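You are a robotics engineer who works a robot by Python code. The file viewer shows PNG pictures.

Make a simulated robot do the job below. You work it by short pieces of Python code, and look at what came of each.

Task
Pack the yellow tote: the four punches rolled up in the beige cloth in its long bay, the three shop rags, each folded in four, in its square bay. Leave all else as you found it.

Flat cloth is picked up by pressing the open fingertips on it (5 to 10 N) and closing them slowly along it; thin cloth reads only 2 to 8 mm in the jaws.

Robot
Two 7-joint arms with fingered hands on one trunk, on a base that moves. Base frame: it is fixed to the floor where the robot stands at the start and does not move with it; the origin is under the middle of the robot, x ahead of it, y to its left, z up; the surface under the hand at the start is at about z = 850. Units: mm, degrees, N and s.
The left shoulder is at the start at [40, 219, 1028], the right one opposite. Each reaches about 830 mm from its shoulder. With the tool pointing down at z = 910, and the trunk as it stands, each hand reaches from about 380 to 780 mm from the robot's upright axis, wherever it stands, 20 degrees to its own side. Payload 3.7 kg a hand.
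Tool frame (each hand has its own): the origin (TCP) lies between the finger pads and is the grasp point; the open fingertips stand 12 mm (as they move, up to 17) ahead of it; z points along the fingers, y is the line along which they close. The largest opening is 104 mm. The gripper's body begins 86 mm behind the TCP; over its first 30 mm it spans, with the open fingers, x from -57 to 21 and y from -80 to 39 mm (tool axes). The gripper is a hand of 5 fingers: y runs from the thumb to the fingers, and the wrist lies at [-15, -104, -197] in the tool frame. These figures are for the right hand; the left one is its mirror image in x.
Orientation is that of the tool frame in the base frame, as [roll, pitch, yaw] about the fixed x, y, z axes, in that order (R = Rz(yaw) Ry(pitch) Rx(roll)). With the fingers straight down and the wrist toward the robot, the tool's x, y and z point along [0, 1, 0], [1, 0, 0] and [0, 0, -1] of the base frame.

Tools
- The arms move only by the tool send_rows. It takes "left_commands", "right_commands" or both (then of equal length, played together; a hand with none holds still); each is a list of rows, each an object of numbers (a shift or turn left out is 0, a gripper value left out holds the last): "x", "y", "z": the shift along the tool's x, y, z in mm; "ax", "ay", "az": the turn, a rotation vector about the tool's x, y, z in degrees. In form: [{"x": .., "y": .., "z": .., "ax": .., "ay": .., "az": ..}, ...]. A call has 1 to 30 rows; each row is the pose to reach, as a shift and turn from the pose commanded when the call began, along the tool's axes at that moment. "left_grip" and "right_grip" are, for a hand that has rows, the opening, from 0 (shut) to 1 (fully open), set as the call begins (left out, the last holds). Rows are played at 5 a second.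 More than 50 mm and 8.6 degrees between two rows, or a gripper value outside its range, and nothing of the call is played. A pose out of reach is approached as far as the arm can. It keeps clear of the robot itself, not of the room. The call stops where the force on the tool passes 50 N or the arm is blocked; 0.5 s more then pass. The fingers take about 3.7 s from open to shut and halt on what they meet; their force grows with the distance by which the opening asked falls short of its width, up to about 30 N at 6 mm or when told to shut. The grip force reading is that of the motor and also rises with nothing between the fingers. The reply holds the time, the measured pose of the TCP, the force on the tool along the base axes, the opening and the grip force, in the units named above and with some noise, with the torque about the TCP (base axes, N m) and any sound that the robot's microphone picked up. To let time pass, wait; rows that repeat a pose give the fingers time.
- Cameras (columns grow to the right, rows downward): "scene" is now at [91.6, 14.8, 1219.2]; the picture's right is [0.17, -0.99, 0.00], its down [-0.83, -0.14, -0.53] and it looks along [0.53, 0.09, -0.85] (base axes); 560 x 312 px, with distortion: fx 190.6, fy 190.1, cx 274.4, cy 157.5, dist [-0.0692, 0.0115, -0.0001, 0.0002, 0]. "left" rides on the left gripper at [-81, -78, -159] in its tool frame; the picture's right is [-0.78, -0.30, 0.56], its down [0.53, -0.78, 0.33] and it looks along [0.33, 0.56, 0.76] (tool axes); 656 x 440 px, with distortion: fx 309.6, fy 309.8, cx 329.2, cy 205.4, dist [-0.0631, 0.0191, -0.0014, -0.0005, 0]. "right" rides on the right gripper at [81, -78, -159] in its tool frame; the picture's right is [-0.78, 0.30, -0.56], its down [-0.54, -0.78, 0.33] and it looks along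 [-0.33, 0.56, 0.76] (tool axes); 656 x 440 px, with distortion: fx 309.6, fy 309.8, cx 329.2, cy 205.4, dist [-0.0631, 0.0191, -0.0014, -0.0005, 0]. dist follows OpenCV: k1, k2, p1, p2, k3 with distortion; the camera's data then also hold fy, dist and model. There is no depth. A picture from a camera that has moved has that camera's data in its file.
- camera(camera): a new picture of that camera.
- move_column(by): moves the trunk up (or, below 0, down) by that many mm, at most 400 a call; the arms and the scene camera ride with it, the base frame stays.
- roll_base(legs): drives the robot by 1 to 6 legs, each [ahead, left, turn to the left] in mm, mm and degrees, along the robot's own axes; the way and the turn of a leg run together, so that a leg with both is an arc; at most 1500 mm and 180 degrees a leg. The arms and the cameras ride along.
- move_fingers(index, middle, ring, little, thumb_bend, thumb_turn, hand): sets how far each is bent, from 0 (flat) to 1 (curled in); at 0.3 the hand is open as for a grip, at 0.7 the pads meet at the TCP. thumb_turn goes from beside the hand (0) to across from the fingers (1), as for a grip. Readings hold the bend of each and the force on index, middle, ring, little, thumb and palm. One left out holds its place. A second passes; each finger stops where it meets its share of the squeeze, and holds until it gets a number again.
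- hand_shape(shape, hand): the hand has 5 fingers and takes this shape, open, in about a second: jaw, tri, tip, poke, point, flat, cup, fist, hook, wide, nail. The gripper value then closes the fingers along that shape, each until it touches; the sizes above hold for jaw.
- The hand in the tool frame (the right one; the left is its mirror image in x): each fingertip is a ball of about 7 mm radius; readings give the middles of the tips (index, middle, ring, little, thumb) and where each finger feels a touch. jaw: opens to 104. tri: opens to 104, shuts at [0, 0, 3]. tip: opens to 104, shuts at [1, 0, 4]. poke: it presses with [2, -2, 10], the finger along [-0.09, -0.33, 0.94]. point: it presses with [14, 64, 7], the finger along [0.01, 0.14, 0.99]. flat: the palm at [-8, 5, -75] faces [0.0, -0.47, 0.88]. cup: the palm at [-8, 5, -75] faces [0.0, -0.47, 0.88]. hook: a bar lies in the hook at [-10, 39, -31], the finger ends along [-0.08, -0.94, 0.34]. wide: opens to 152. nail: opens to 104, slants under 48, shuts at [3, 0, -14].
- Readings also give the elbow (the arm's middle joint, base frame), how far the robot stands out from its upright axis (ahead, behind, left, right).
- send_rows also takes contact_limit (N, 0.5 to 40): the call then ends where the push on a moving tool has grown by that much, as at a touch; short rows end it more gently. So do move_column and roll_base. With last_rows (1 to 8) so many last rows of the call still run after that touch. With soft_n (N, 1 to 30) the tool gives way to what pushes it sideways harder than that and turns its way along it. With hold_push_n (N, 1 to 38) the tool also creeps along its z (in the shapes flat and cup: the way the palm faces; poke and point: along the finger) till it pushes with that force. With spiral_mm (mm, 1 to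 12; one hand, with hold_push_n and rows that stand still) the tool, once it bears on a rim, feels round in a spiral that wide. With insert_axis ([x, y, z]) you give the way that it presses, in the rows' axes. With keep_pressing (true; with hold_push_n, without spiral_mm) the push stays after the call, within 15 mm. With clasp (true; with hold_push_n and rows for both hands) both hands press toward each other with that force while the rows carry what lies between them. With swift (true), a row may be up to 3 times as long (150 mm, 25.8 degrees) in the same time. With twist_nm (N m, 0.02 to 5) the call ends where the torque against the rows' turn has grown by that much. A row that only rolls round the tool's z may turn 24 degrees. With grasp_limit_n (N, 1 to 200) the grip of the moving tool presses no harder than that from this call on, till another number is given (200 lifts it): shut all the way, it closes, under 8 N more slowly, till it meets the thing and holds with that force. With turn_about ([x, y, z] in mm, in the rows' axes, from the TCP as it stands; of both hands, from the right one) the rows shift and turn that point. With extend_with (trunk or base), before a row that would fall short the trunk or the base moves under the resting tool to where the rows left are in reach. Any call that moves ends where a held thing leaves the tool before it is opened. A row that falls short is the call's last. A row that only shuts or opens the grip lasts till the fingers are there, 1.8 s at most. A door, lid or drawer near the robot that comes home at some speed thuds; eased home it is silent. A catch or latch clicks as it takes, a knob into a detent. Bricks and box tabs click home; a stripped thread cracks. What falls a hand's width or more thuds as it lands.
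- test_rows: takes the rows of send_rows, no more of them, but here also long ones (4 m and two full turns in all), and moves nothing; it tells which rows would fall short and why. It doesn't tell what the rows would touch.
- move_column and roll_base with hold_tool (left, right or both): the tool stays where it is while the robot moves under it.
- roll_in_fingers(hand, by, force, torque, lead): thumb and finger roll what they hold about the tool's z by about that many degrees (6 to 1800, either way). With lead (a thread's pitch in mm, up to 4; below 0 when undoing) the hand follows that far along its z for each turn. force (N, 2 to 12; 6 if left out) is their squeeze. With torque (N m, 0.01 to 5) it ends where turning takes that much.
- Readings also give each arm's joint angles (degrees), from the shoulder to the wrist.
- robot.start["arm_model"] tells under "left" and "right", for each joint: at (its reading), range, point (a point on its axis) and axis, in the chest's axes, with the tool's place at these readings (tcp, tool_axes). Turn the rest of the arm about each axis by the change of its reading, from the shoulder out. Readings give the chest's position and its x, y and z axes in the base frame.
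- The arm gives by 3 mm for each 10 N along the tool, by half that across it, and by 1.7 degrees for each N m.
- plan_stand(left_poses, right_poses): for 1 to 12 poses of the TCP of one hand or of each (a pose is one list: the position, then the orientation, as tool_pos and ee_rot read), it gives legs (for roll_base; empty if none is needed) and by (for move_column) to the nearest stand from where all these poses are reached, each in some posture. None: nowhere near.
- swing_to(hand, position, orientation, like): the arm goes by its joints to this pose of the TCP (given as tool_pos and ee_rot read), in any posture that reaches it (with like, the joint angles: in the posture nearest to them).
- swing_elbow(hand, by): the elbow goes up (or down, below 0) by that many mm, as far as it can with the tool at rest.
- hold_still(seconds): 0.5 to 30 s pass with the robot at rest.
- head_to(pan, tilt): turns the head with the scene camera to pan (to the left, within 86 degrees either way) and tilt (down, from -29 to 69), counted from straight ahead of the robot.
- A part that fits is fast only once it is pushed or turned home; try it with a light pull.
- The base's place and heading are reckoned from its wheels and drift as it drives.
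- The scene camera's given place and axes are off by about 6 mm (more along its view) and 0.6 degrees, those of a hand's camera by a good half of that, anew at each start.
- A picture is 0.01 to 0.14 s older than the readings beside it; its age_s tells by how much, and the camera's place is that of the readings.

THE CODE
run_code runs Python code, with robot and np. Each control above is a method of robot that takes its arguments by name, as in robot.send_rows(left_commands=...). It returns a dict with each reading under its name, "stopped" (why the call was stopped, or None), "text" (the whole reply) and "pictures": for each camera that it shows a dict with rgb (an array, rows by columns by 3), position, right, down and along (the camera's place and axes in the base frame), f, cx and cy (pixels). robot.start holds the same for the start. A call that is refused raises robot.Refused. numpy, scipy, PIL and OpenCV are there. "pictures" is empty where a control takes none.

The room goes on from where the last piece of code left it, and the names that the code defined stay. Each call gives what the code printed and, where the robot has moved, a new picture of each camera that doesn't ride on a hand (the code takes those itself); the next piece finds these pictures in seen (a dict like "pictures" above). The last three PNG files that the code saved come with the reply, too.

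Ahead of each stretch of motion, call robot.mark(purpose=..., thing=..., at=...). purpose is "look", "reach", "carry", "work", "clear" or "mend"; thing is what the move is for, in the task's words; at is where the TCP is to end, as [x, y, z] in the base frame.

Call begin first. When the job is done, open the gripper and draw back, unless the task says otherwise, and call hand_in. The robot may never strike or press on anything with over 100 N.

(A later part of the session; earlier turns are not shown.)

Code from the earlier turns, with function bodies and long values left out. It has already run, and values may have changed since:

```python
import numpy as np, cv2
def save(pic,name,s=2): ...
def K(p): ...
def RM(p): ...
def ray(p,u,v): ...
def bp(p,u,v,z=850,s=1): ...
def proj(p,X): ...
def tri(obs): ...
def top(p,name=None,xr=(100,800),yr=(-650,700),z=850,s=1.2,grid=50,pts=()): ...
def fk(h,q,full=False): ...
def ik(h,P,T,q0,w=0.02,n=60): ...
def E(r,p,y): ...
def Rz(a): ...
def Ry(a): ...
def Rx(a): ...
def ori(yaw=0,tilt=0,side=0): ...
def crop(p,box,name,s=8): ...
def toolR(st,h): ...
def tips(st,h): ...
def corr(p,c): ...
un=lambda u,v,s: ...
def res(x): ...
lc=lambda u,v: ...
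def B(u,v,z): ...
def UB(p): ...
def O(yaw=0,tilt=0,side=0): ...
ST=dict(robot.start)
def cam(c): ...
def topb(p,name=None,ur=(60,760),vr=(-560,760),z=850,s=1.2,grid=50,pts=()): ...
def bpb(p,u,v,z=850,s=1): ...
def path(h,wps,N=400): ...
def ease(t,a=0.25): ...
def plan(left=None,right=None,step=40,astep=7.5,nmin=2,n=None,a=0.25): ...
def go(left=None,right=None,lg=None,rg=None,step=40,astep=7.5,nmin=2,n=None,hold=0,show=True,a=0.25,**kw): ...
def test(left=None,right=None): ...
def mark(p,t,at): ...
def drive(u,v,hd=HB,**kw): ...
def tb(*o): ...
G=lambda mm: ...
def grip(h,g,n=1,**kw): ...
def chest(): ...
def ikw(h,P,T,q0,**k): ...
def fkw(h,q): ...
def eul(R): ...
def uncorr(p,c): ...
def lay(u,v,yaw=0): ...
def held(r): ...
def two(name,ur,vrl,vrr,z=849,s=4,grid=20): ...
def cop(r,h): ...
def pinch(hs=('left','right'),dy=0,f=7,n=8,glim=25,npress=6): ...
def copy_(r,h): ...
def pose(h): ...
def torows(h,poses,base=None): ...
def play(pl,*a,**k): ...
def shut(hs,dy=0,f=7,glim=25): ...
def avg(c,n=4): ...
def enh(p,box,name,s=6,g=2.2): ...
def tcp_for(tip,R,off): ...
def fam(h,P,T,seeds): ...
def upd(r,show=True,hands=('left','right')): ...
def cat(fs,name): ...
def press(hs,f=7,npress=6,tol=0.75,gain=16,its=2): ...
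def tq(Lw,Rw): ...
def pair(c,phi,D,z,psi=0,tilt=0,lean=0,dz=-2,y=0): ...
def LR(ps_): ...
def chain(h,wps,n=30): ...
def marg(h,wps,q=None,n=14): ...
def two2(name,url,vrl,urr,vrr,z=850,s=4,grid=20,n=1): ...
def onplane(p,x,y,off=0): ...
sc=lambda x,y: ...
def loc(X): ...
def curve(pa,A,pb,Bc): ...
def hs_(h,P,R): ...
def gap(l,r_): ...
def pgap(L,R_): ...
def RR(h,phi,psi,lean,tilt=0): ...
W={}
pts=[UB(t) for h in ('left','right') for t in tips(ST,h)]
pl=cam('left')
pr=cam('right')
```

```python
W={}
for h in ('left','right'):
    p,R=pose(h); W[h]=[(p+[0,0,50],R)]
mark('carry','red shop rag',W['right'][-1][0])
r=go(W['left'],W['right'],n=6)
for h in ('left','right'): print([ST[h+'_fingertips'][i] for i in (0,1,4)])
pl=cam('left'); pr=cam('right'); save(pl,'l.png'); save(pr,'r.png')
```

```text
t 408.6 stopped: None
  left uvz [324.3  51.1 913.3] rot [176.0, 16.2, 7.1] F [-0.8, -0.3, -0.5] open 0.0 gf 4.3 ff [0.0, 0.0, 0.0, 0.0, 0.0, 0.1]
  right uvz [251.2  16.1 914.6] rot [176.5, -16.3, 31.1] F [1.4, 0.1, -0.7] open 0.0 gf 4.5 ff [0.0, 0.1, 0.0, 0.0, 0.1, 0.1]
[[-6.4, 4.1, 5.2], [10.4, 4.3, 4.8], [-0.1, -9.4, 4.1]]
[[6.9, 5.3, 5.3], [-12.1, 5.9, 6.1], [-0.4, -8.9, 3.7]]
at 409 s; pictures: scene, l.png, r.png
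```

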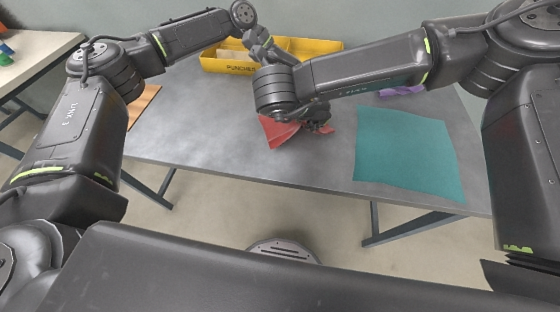

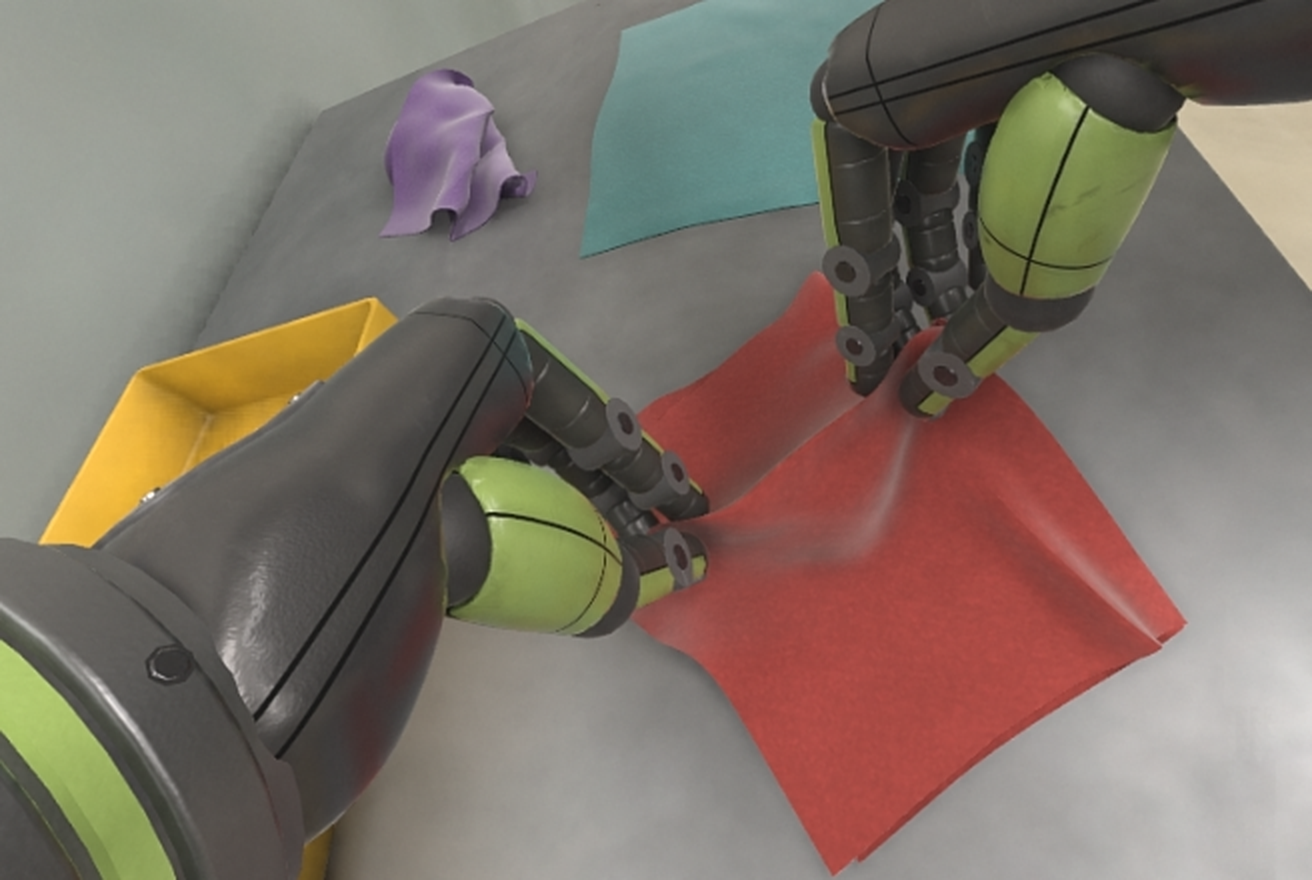

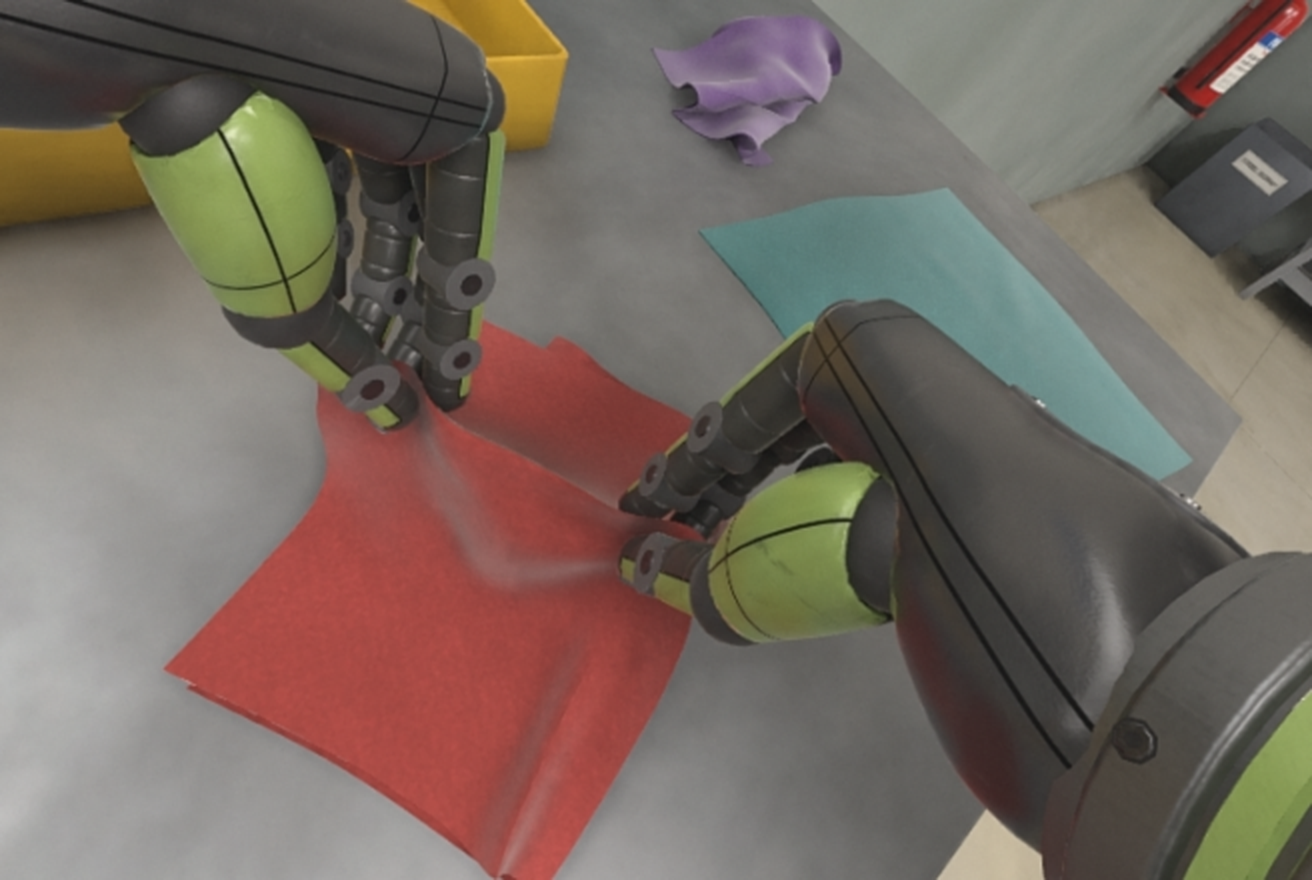

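```python
import builtins
WALLS=[((496,-106,850),(501,420,907)),((689,-106,850),(694,420,907)),((496,-106,850),(694,-101,907)),((496,103,850),(694,107,907))]
def wall(h,P,R):
    c,r_=hs_(h,P,R); c=np.array([UB(x) for x in c])
    if h=='left': c=c+[5,6,0]
    best=(1e9,)
    for k,(lo,hi) in enumerate(WALLS):
        d=np.linalg.norm(np.maximum(0,np.maximum(np.array(lo)-c,c-np.array(hi))),axis=1)-r_
        if d.min()<best[0]: best=(round(float(d.min()),1),k,int(d.argmin()))
    return best
for psi in (12,20,25,30,35,40):
    for lean in (4,8,12,16):
        l,r_=pair((553,-2),0,82,874,psi,8,lean)
        print(psi,lean,gap(l,r_),wall('left',*l),wall('right',*r_))
```

```text
12 4 (-31.1, 0, 1) (1.6, 0, 16) (-3.4, 0, 16)
12 8 (-40.8, 0, 0) (2.0, 0, 16) (-3.0, 0, 16)
12 12 (-21.6, 0, 0) (2.5, 0, 16) (-2.5, 0, 16)
12 16 (3.7, 0, 0) (1.7, 3, 11) (-2.0, 0, 16)
20 4 (-41.3, 0, 0) (3.5, 0, 16) (-1.5, 0, 16)
20 8 (-18.7, 0, 0) (4.2, 0, 16) (-0.8, 0, 16)
20 12 (5.2, 0, 0) (4.9, 0, 16) (-0.1, 0, 16)
20 16 (29.6, 0, 0) (5.7, 0, 16) (0.7, 0, 16)
25 4 (-23.2, 0, 0) (5.0, 0, 16) (0.0, 0, 16)
25 8 (-0.7, 0, 0) (5.9, 0, 16) (0.9, 0, 16)
25 12 (22.3, 0, 0) (6.8, 0, 16) (1.8, 0, 16)
25 16 (32.8, 12, 12) (7.8, 0, 16) (2.8, 0, 16)
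30 4 (-4.0, 0, 0) (6.9, 0, 16) (1.9, 0, 16)
30 8 (17.5, 10, 10) (7.9, 0, 16) (2.9, 0, 16)
30 12 (23.0, 10, 10) (9.0, 0, 16) (4.0, 0, 16)
30 16 (28.5, 10, 10) (10.1, 0, 16) (5.1, 0, 16)
35 4 (6.6, 10, 10) (9.0, 0, 16) (4.0, 0, 16)
35 8 (11.8, 10, 10) (10.2, 0, 16) (5.2, 0, 16)
35 12 (17.1, 10, 10) (11.4, 0, 16) (6.4, 0, 16)
35 16 (22.3, 10, 10) (12.6, 0, 16) (7.6, 0, 16)
40 4 (1.7, 10, 10) (11.3, 0, 16) (6.3, 0, 16)
40 8 (6.6, 10, 10) (12.7, 0, 16) (7.7, 0, 16)
40 12 (11.5, 10, 10) (14.0, 0, 16) (9.0, 0, 16)
40 16 (16.4, 10, 10) (13.7, 3, 16) (10.4, 0, 16)
at 409 s; pictures: none, as the robot has not moved
```

```python
pL,pR=UB(ST['left_tool_pos']),UB(ST['right_tool_pos']); c0=(pL+pR)[:2]/2; print(c0,np.linalg.norm((pL-pR)[:2]), np.degrees(np.arctan2(*(pL-pR)[1::-1]))-90)
ps=[pair(c0,-64,81,975,15,-2,15,dz=1),pair(c0+[25,-10],-42,81,1025,20,4,13.5,dz=0),pair((385,5),0,81,1055,25,12,12,dz=-1)]
L,R_=LR(ps); print(pgap(L,R_),tq(L,R_))
```

```text
[287.75  33.6 ] 81.0469616950568 -64.4150790142572
(5.6, 0, 0) every row is in reach
at 409 s; pictures: scene
```

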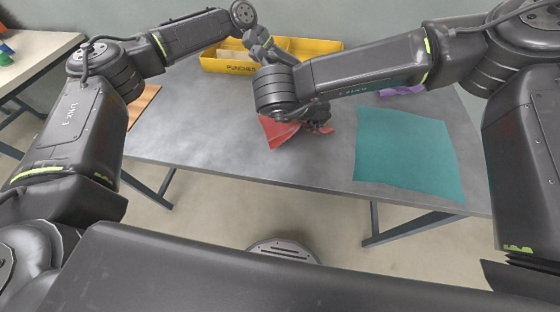

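```python
mark('carry','red shop rag',R_[-1][0])
r=go(L,R_,step=22,astep=5)
for h in ('left','right'): print([ST[h+'_fingertips'][i] for i in (0,1,4)], ST[h+'_joint angles'])
pl=cam('left'); pr=cam('right'); ps_=cam('scene'); save(pl,'l.png'); save(pr,'r.png'); save(ps_,'s.png',s=2)
```

```text
t 416.3 stopped: None
  left uvz [ 385.3   44.3 1056.5] rot [168.9, 6.9, 56.6] F [-1.1, -3.7, -1.0] open 0.0 gf 9.8 ff [0.0, 0.0, 0.1, 0.0, 0.1, 0.0]
  right uvz [ 385.3  -35.3 1053. ] rot [169.3, -6.9, 110.0] F [0.7, 3.2, 0.5] open 0.0 gf 9.8 ff [0.0, 0.0, 0.0, 0.0, 0.0, 0.0]
[[-6.6, 4.5, 4.1], [11.3, 2.2, 3.6], [-0.4, -8.7, 3.9]] [120.6, 29.8, -110.0, 89.9, 92.1, -43.0, 42.2]
[[7.0, 3.5, 4.5], [-10.3, 3.8, 4.2], [1.0, -10.2, 3.4]] [106.8, 32.6, -90.1, 89.9, -98.6, 55.8, -139.9]
at 417 s; pictures: scene, l.png, r.png, s.png
```

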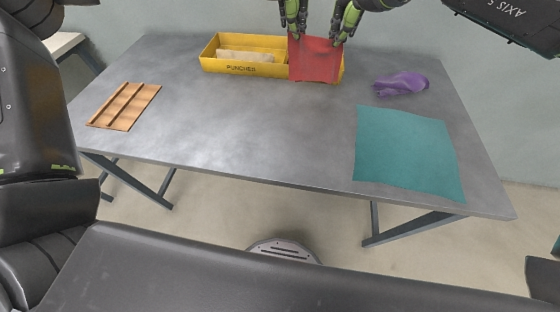

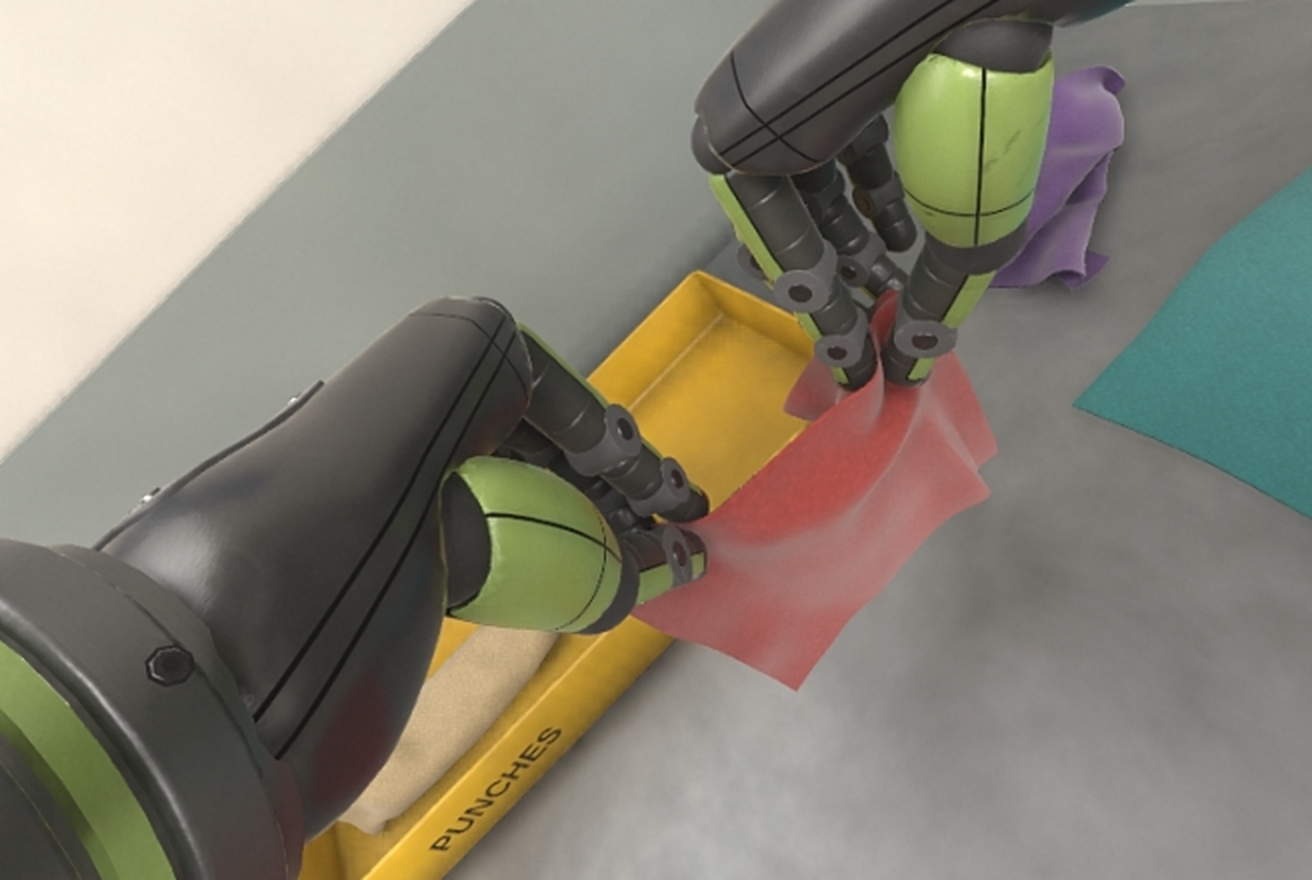

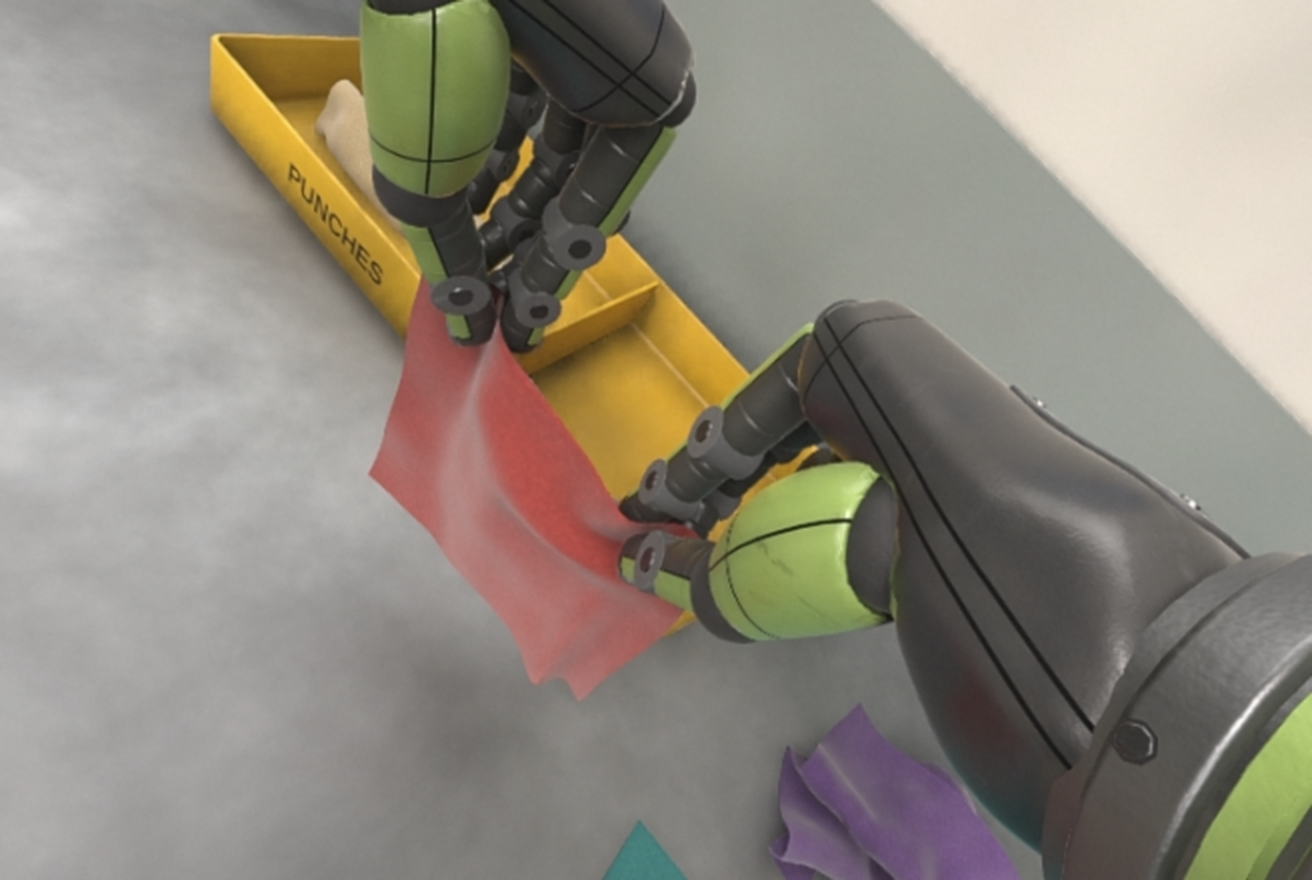

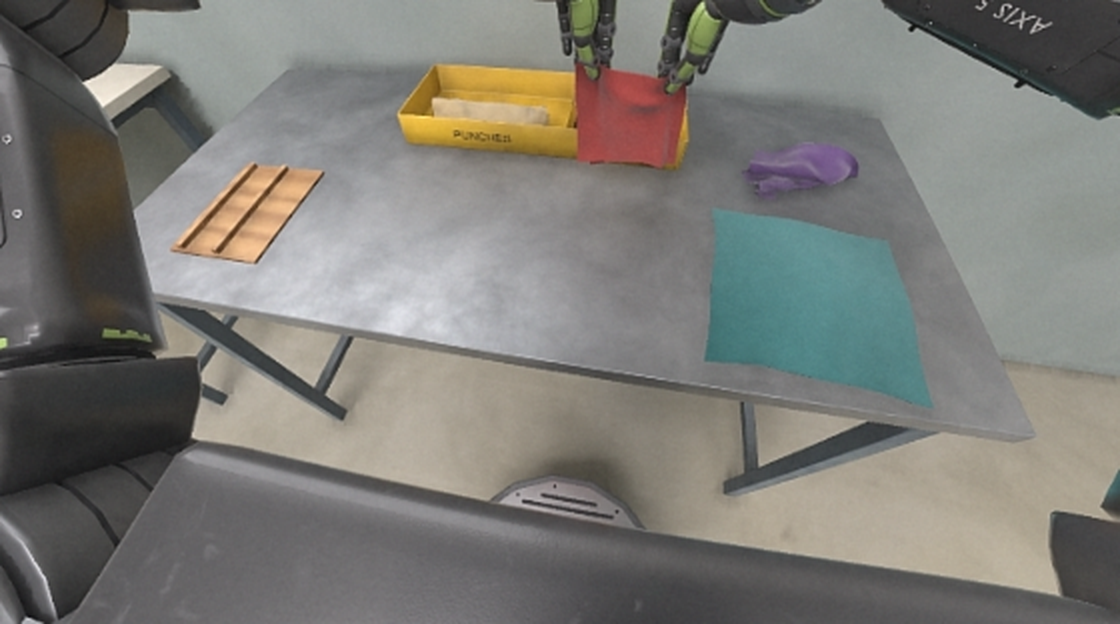

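```python
print(tb((pl,798,690,2),(pr,371,473,2)), tb((pl,990,492,2),(pr,540,683,2)), tb((pl,997,450,2),(pr,582,699,2)))
print(tb((pl,798,690,2),(ps_,578,160,2)), tb((pr,371,473,2),(ps_,578,160,2)), tb((pr,582,699,2),(ps_,677,165,2)))
crop(ps_,(270,20,370,100),'s.png',10) if False else None
enh(avg('scene',4),(270,20,370,100),'s.png',10,1.0)
```

```text
(array([368.9,  60.7, 947.4]), [3.2, 3.2]) (array([359.2, -50.6, 958.1]), [5.7, 5.7]) (array([365.8, -66.3, 962.5]), [5.7, 5.7])
(array([369.2,  63.9, 938.5]), [2.0, 2.0]) (array([379.9,  66.6, 930.6]), [0.3, 0.3]) (array([383.6, -74.3, 937.4]), [1.7, 1.7])
at 417 s; pictures: s.png
```

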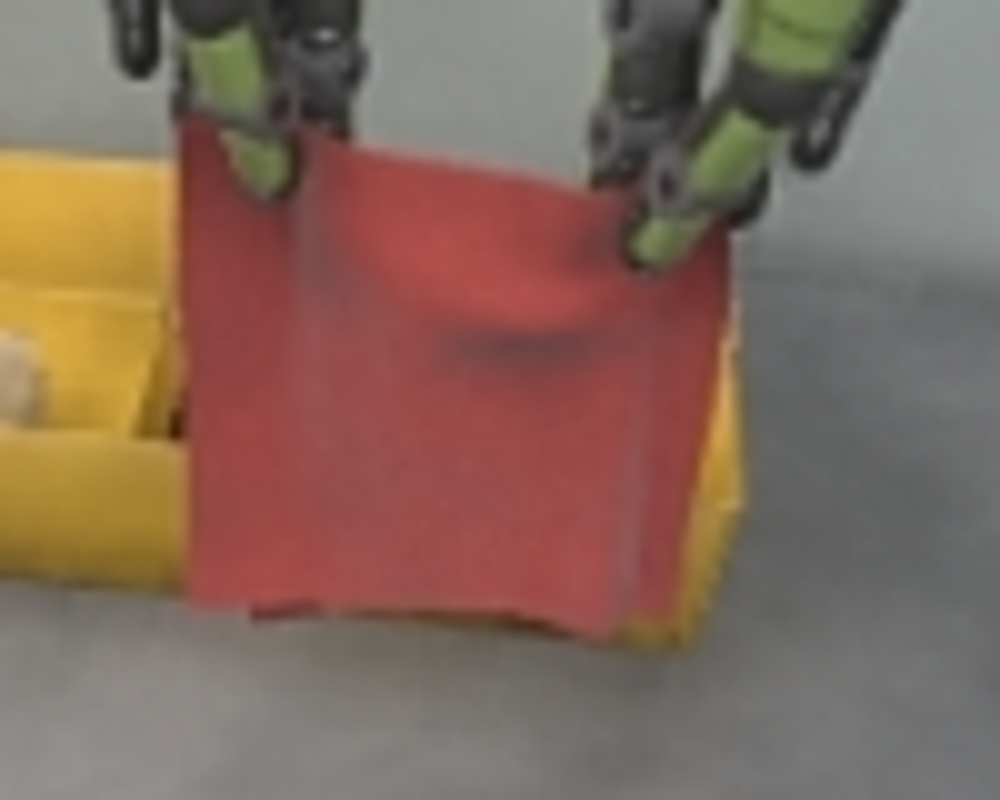

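```python
mark('carry','red shop rag',B(537,-35,1053))
drive(-50,9)
def baypath(D=79,v=3,dz=0,Lh=120,psi=25,lean=12):
    zt=853+dz+Lh
    return [pair((655,v),0,D,zt+50,psi,18,lean),pair((678,v),0,D,zt+14,psi,22,lean),pair((661,v),0,D,zt-1,psi,22,lean),pair((632,v),0,D,zt-12,psi,22,lean),pair((598,v),0,D,zt-36,psi,20,lean),pair((571,v),0,D,zt-68,psi,12,lean),pair((553,v),0,D,878+dz,psi,4,lean)]
ps=baypath(); L,R_=LR(ps); print(pgap(L,R_),tq(L,R_))
for l,r_ in ps: print(wall('left',*l),wall('right',*r_))
pl=cam('left'); pr=cam('right'); save(pl,'l.png'); save(pr,'r.png')
```

```text
t 419.2 stopped: None
  left uvz [ 538.7   44.1 1056.1] rot [168.9, 6.9, 56.6] F [-0.9, -3.6, -1.2] open 0.0 gf 10.0 ff [0.1, 0.1, 0.0, 0.0, 0.0, 0.0]
  right uvz [ 539.2  -35.4 1052.9] rot [169.3, -7.0, 110.1] F [0.7, 2.8, 0.2] open 0.0 gf 9.9 ff [0.0, 0.0, 0.1, 0.0, 0.1, 0.0]
base [-47.1   7.6   0. ] -6.5
(19.3, 0, 0) every row is in reach
(106.8, 3, 15) (109.2, 2, 15)
(66.5, 1, 15) (66.8, 1, 15)
(61.1, 3, 15) (61.9, 1, 12)
(53.0, 3, 15) (56.8, 1, 14)
(40.0, 3, 15) (48.7, 2, 15)
(20.8, 3, 13) (22.9, 0, 16)
(8.6, 0, 16) (3.6, 0, 16)
at 420 s; pictures: scene, l.png, r.png
```

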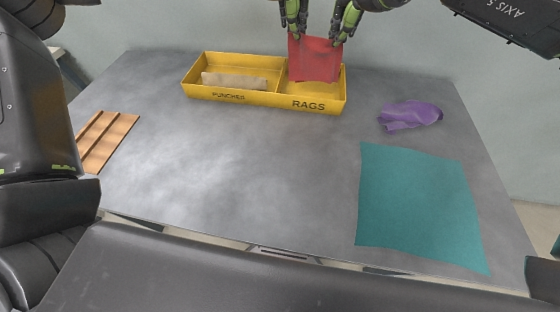

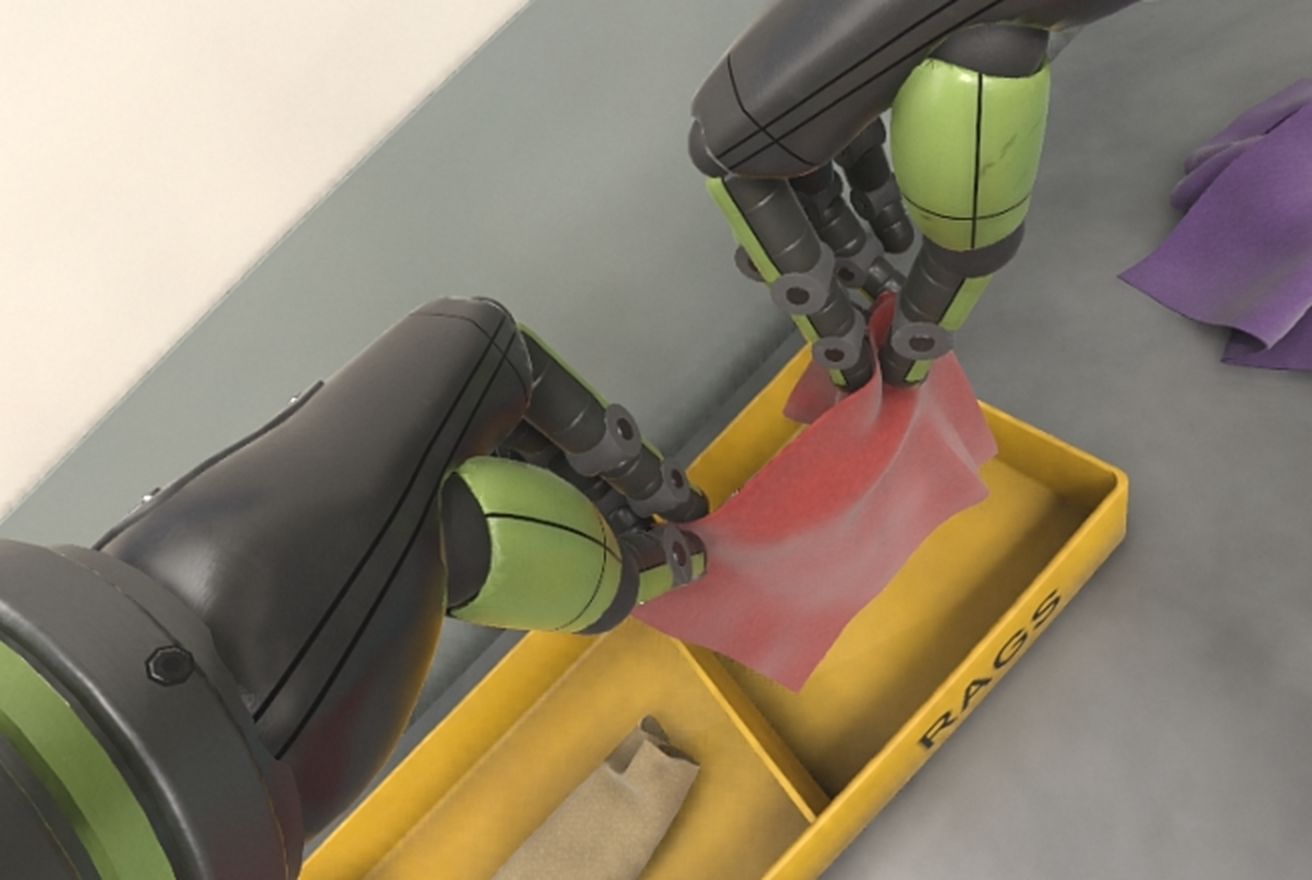

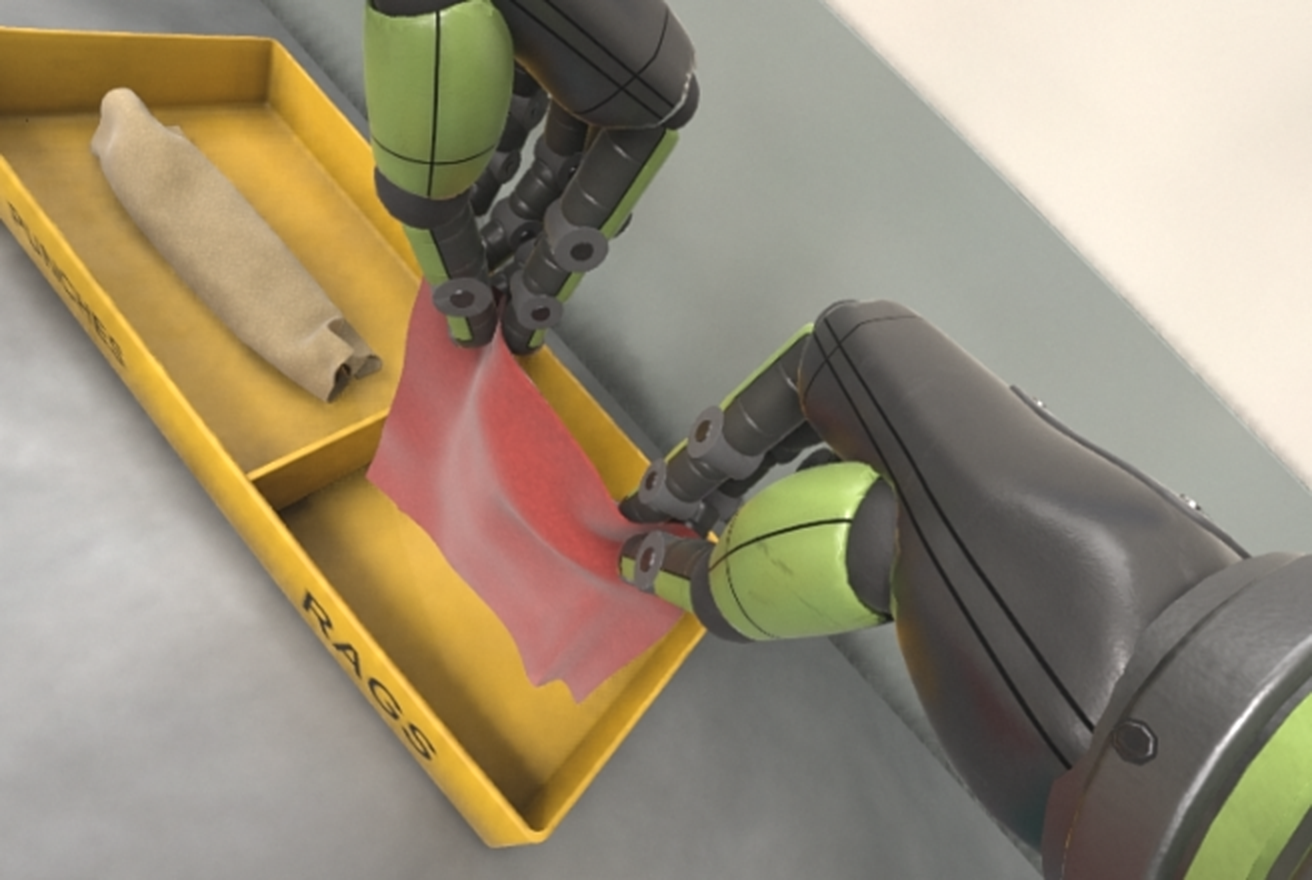

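```python
print('near right corner',tb((pl,1120,470,2),(pr,535,838,2)), bpb(pl,1120,470,907,2), bpb(pr,535,838,907,2))
print('divider near',tb((pl,815,822,2),(pr,247,476,2)), bpb(pl,815,822,907,2), bpb(pr,247,476,907,2))
print('far rim', bpb(pr,600,410,907,2), bpb(pr,545,350,907,2), bpb(pl,760,400,907,2), 'right far',bpb(pr,718,535,907,2))
ps_=cam('scene'); topb(ps_,'s.png',ur=(440,760),vr=(-160,460),z=907,s=1.8,grid=50)
```

```text
near right corner (array([485.7, -94.8, 929.5]), [3.5, 3.5]) [ 487.6 -104.2  907. ] [ 495.5 -101.4  907. ]
divider near (array([491.9,  94.8, 921.8]), [2.4, 2.4]) [493.3  98.1 907. ] [498.5 101.1 907. ]
far rim [688.1  35.9 907. ] [687.1  90.2 907. ] [673.  -46.3 907. ] right far [692.  -75.6 907. ]
at 420 s; pictures: s.png
```

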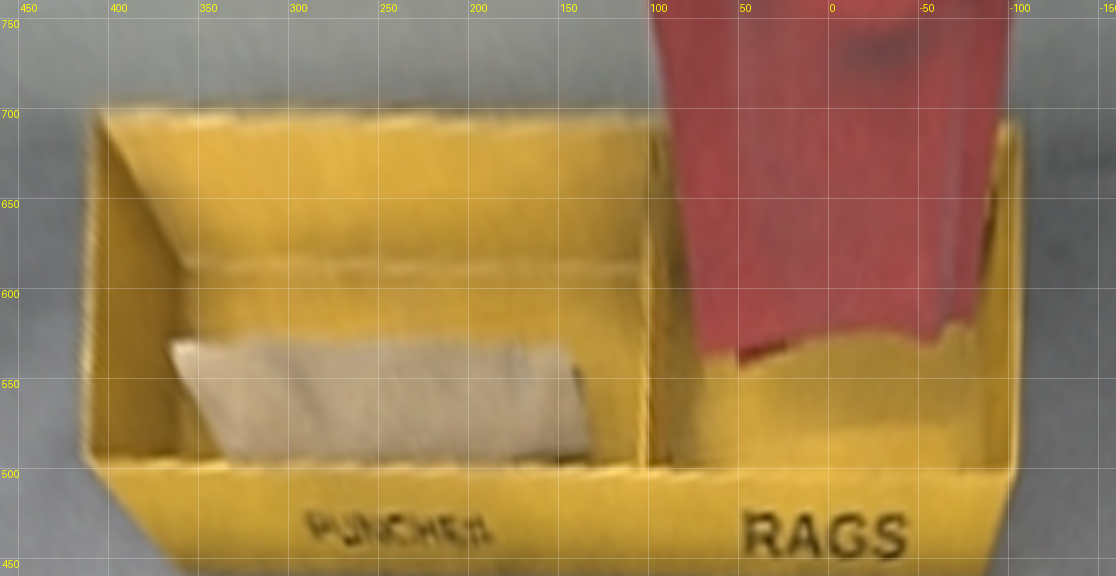

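```python
def baypath(D=79,v=0,dz=0,Lh=120,psi=25,lean=12,du=-3):
    zt=853+dz+Lh
    return [pair((645+du,v),0,D,zt+50,psi,18,lean),pair((679+du,v),0,D,zt+14,psi,22,lean),pair((661+du,v),0,D,zt-1,psi,22,lean),pair((632+du,v),0,D,zt-12,psi,22,lean),pair((598+du,v),0,D,zt-36,psi,20,lean),pair((571+du,v),0,D,zt-68,psi,12,lean),pair((553+du,v),0,D,878+dz,psi,4,lean)]
ps=baypath(); L,R_=LR(ps)
mark('carry','red shop rag',R_[-1][0])
r=go(L[:2],R_[:2],step=22,astep=5,show=False)
r=go(L[2:5],R_[2:5],step=9,astep=4,a=0.12)
pl=cam('left'); pr=cam('right'); save(pl,'l.png'); save(pr,'r.png'); enh(avg('scene',3),(270,30,370,120),'s.png',9,1.0)
```

```text
t 426.3 stopped: None
  left uvz [594.8  39.3 936.8] rot [161.7, 3.1, 55.6] F [-1.6, -4.6, -0.9] open 0.0 gf 10.4 ff [0.0, 0.0, 0.1, 0.0, 0.0, 0.1]
  right uvz [595.  -39.  934.6] rot [161.9, -3.1, 110.8] F [1.2, 3.7, -0.1] open 0.0 gf 9.8 ff [0.1, 0.1, 0.1, 0.0, 0.0, 0.1]
at 427 s; pictures: scene, l.png, r.png, s.png
```

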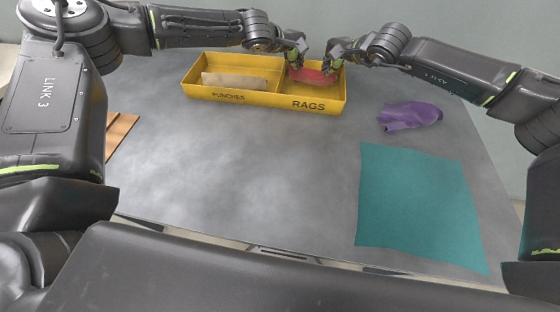

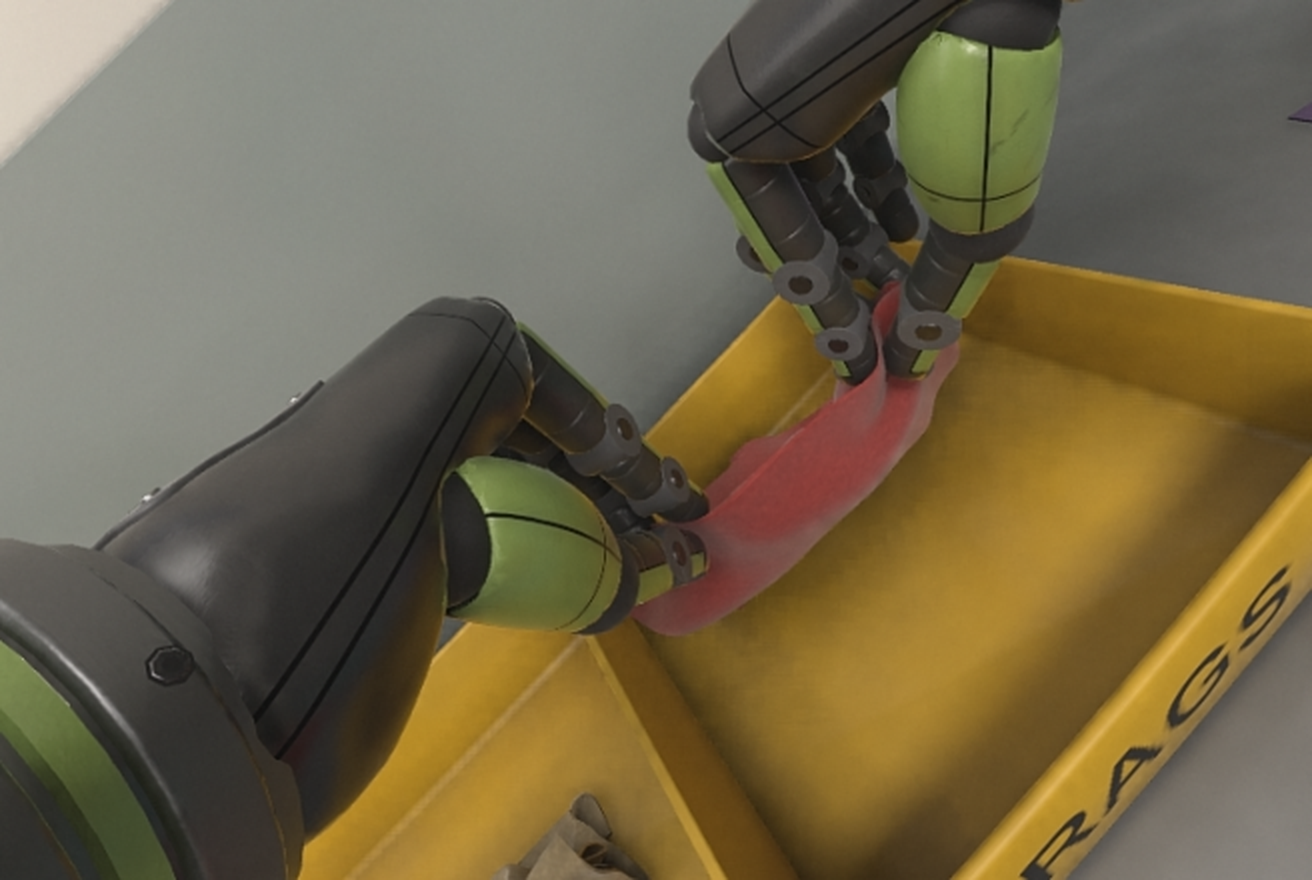

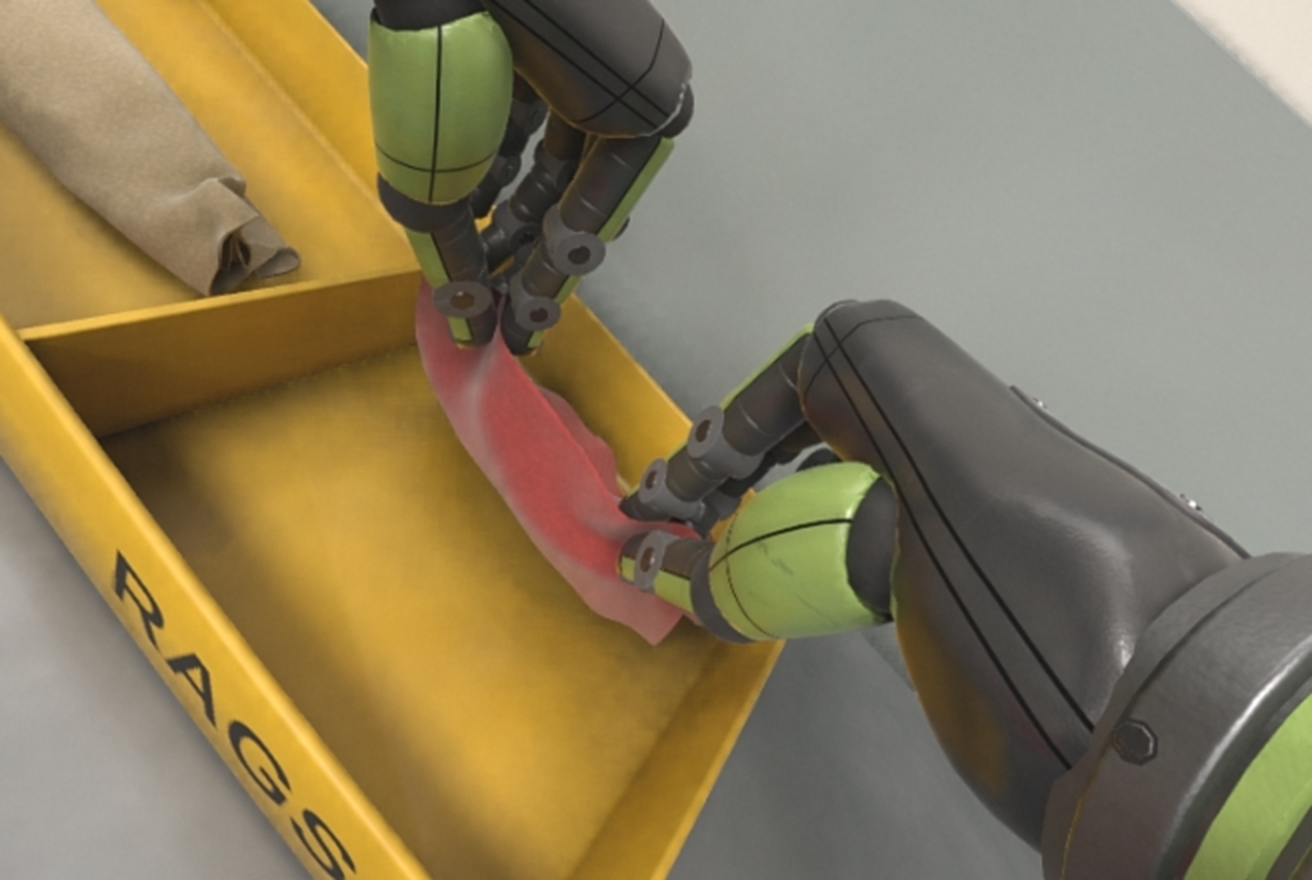

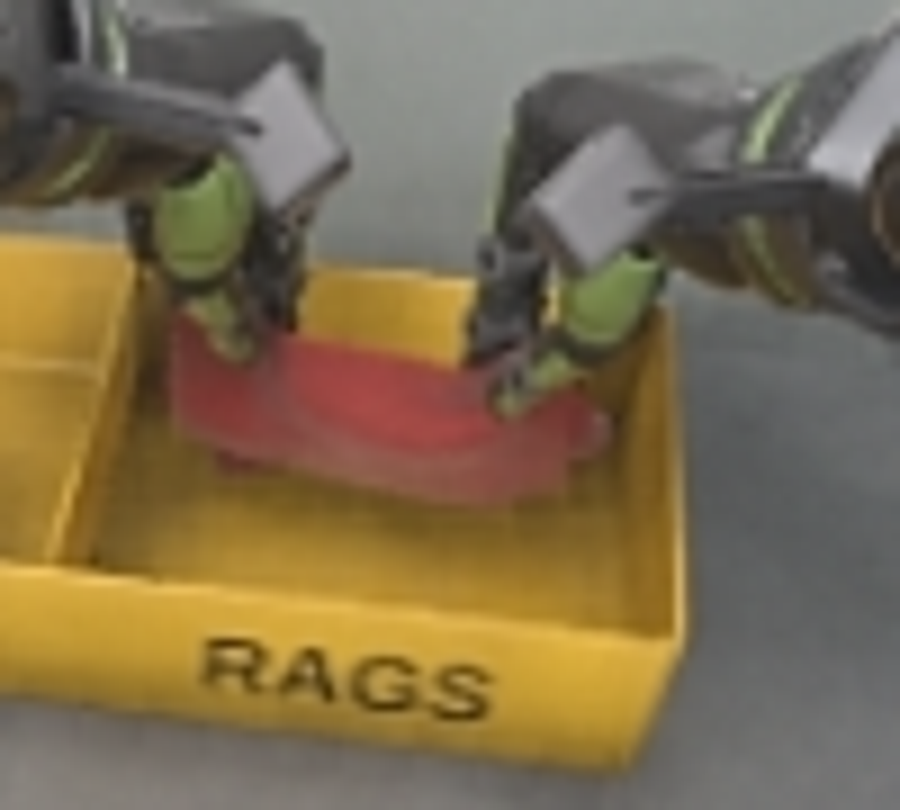

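```python
ps=baypath(D=77.5); L,R_=LR(ps)
r=go(L[5:],R_[5:],step=10,astep=4,a=0.2,contact_limit=8)
pl=cam('left'); pr=cam('right'); save(pl,'l.png'); save(pr,'r.png'); enh(avg('scene',3),(270,30,370,120),'s.png',9,1.0)
```

```text
t 430.2 stopped: None
  left uvz [550.1  38.8 878.4] rot [176.3, 10.3, 57.6] F [-0.7, -3.2, -0.2] open 0.0 gf 10.1 ff [0.0, 0.1, 0.0, 0.0, 0.0, 0.0]
  right uvz [550.3 -39.6 875.9] rot [176.5, -10.2, 109.2] F [0.9, 2.8, 1.3] open 0.0 gf 10.2 ff [0.0, 0.0, 0.1, 0.0, 0.1, 0.0]
at 430 s; pictures: scene, l.png, r.png, s.png
```

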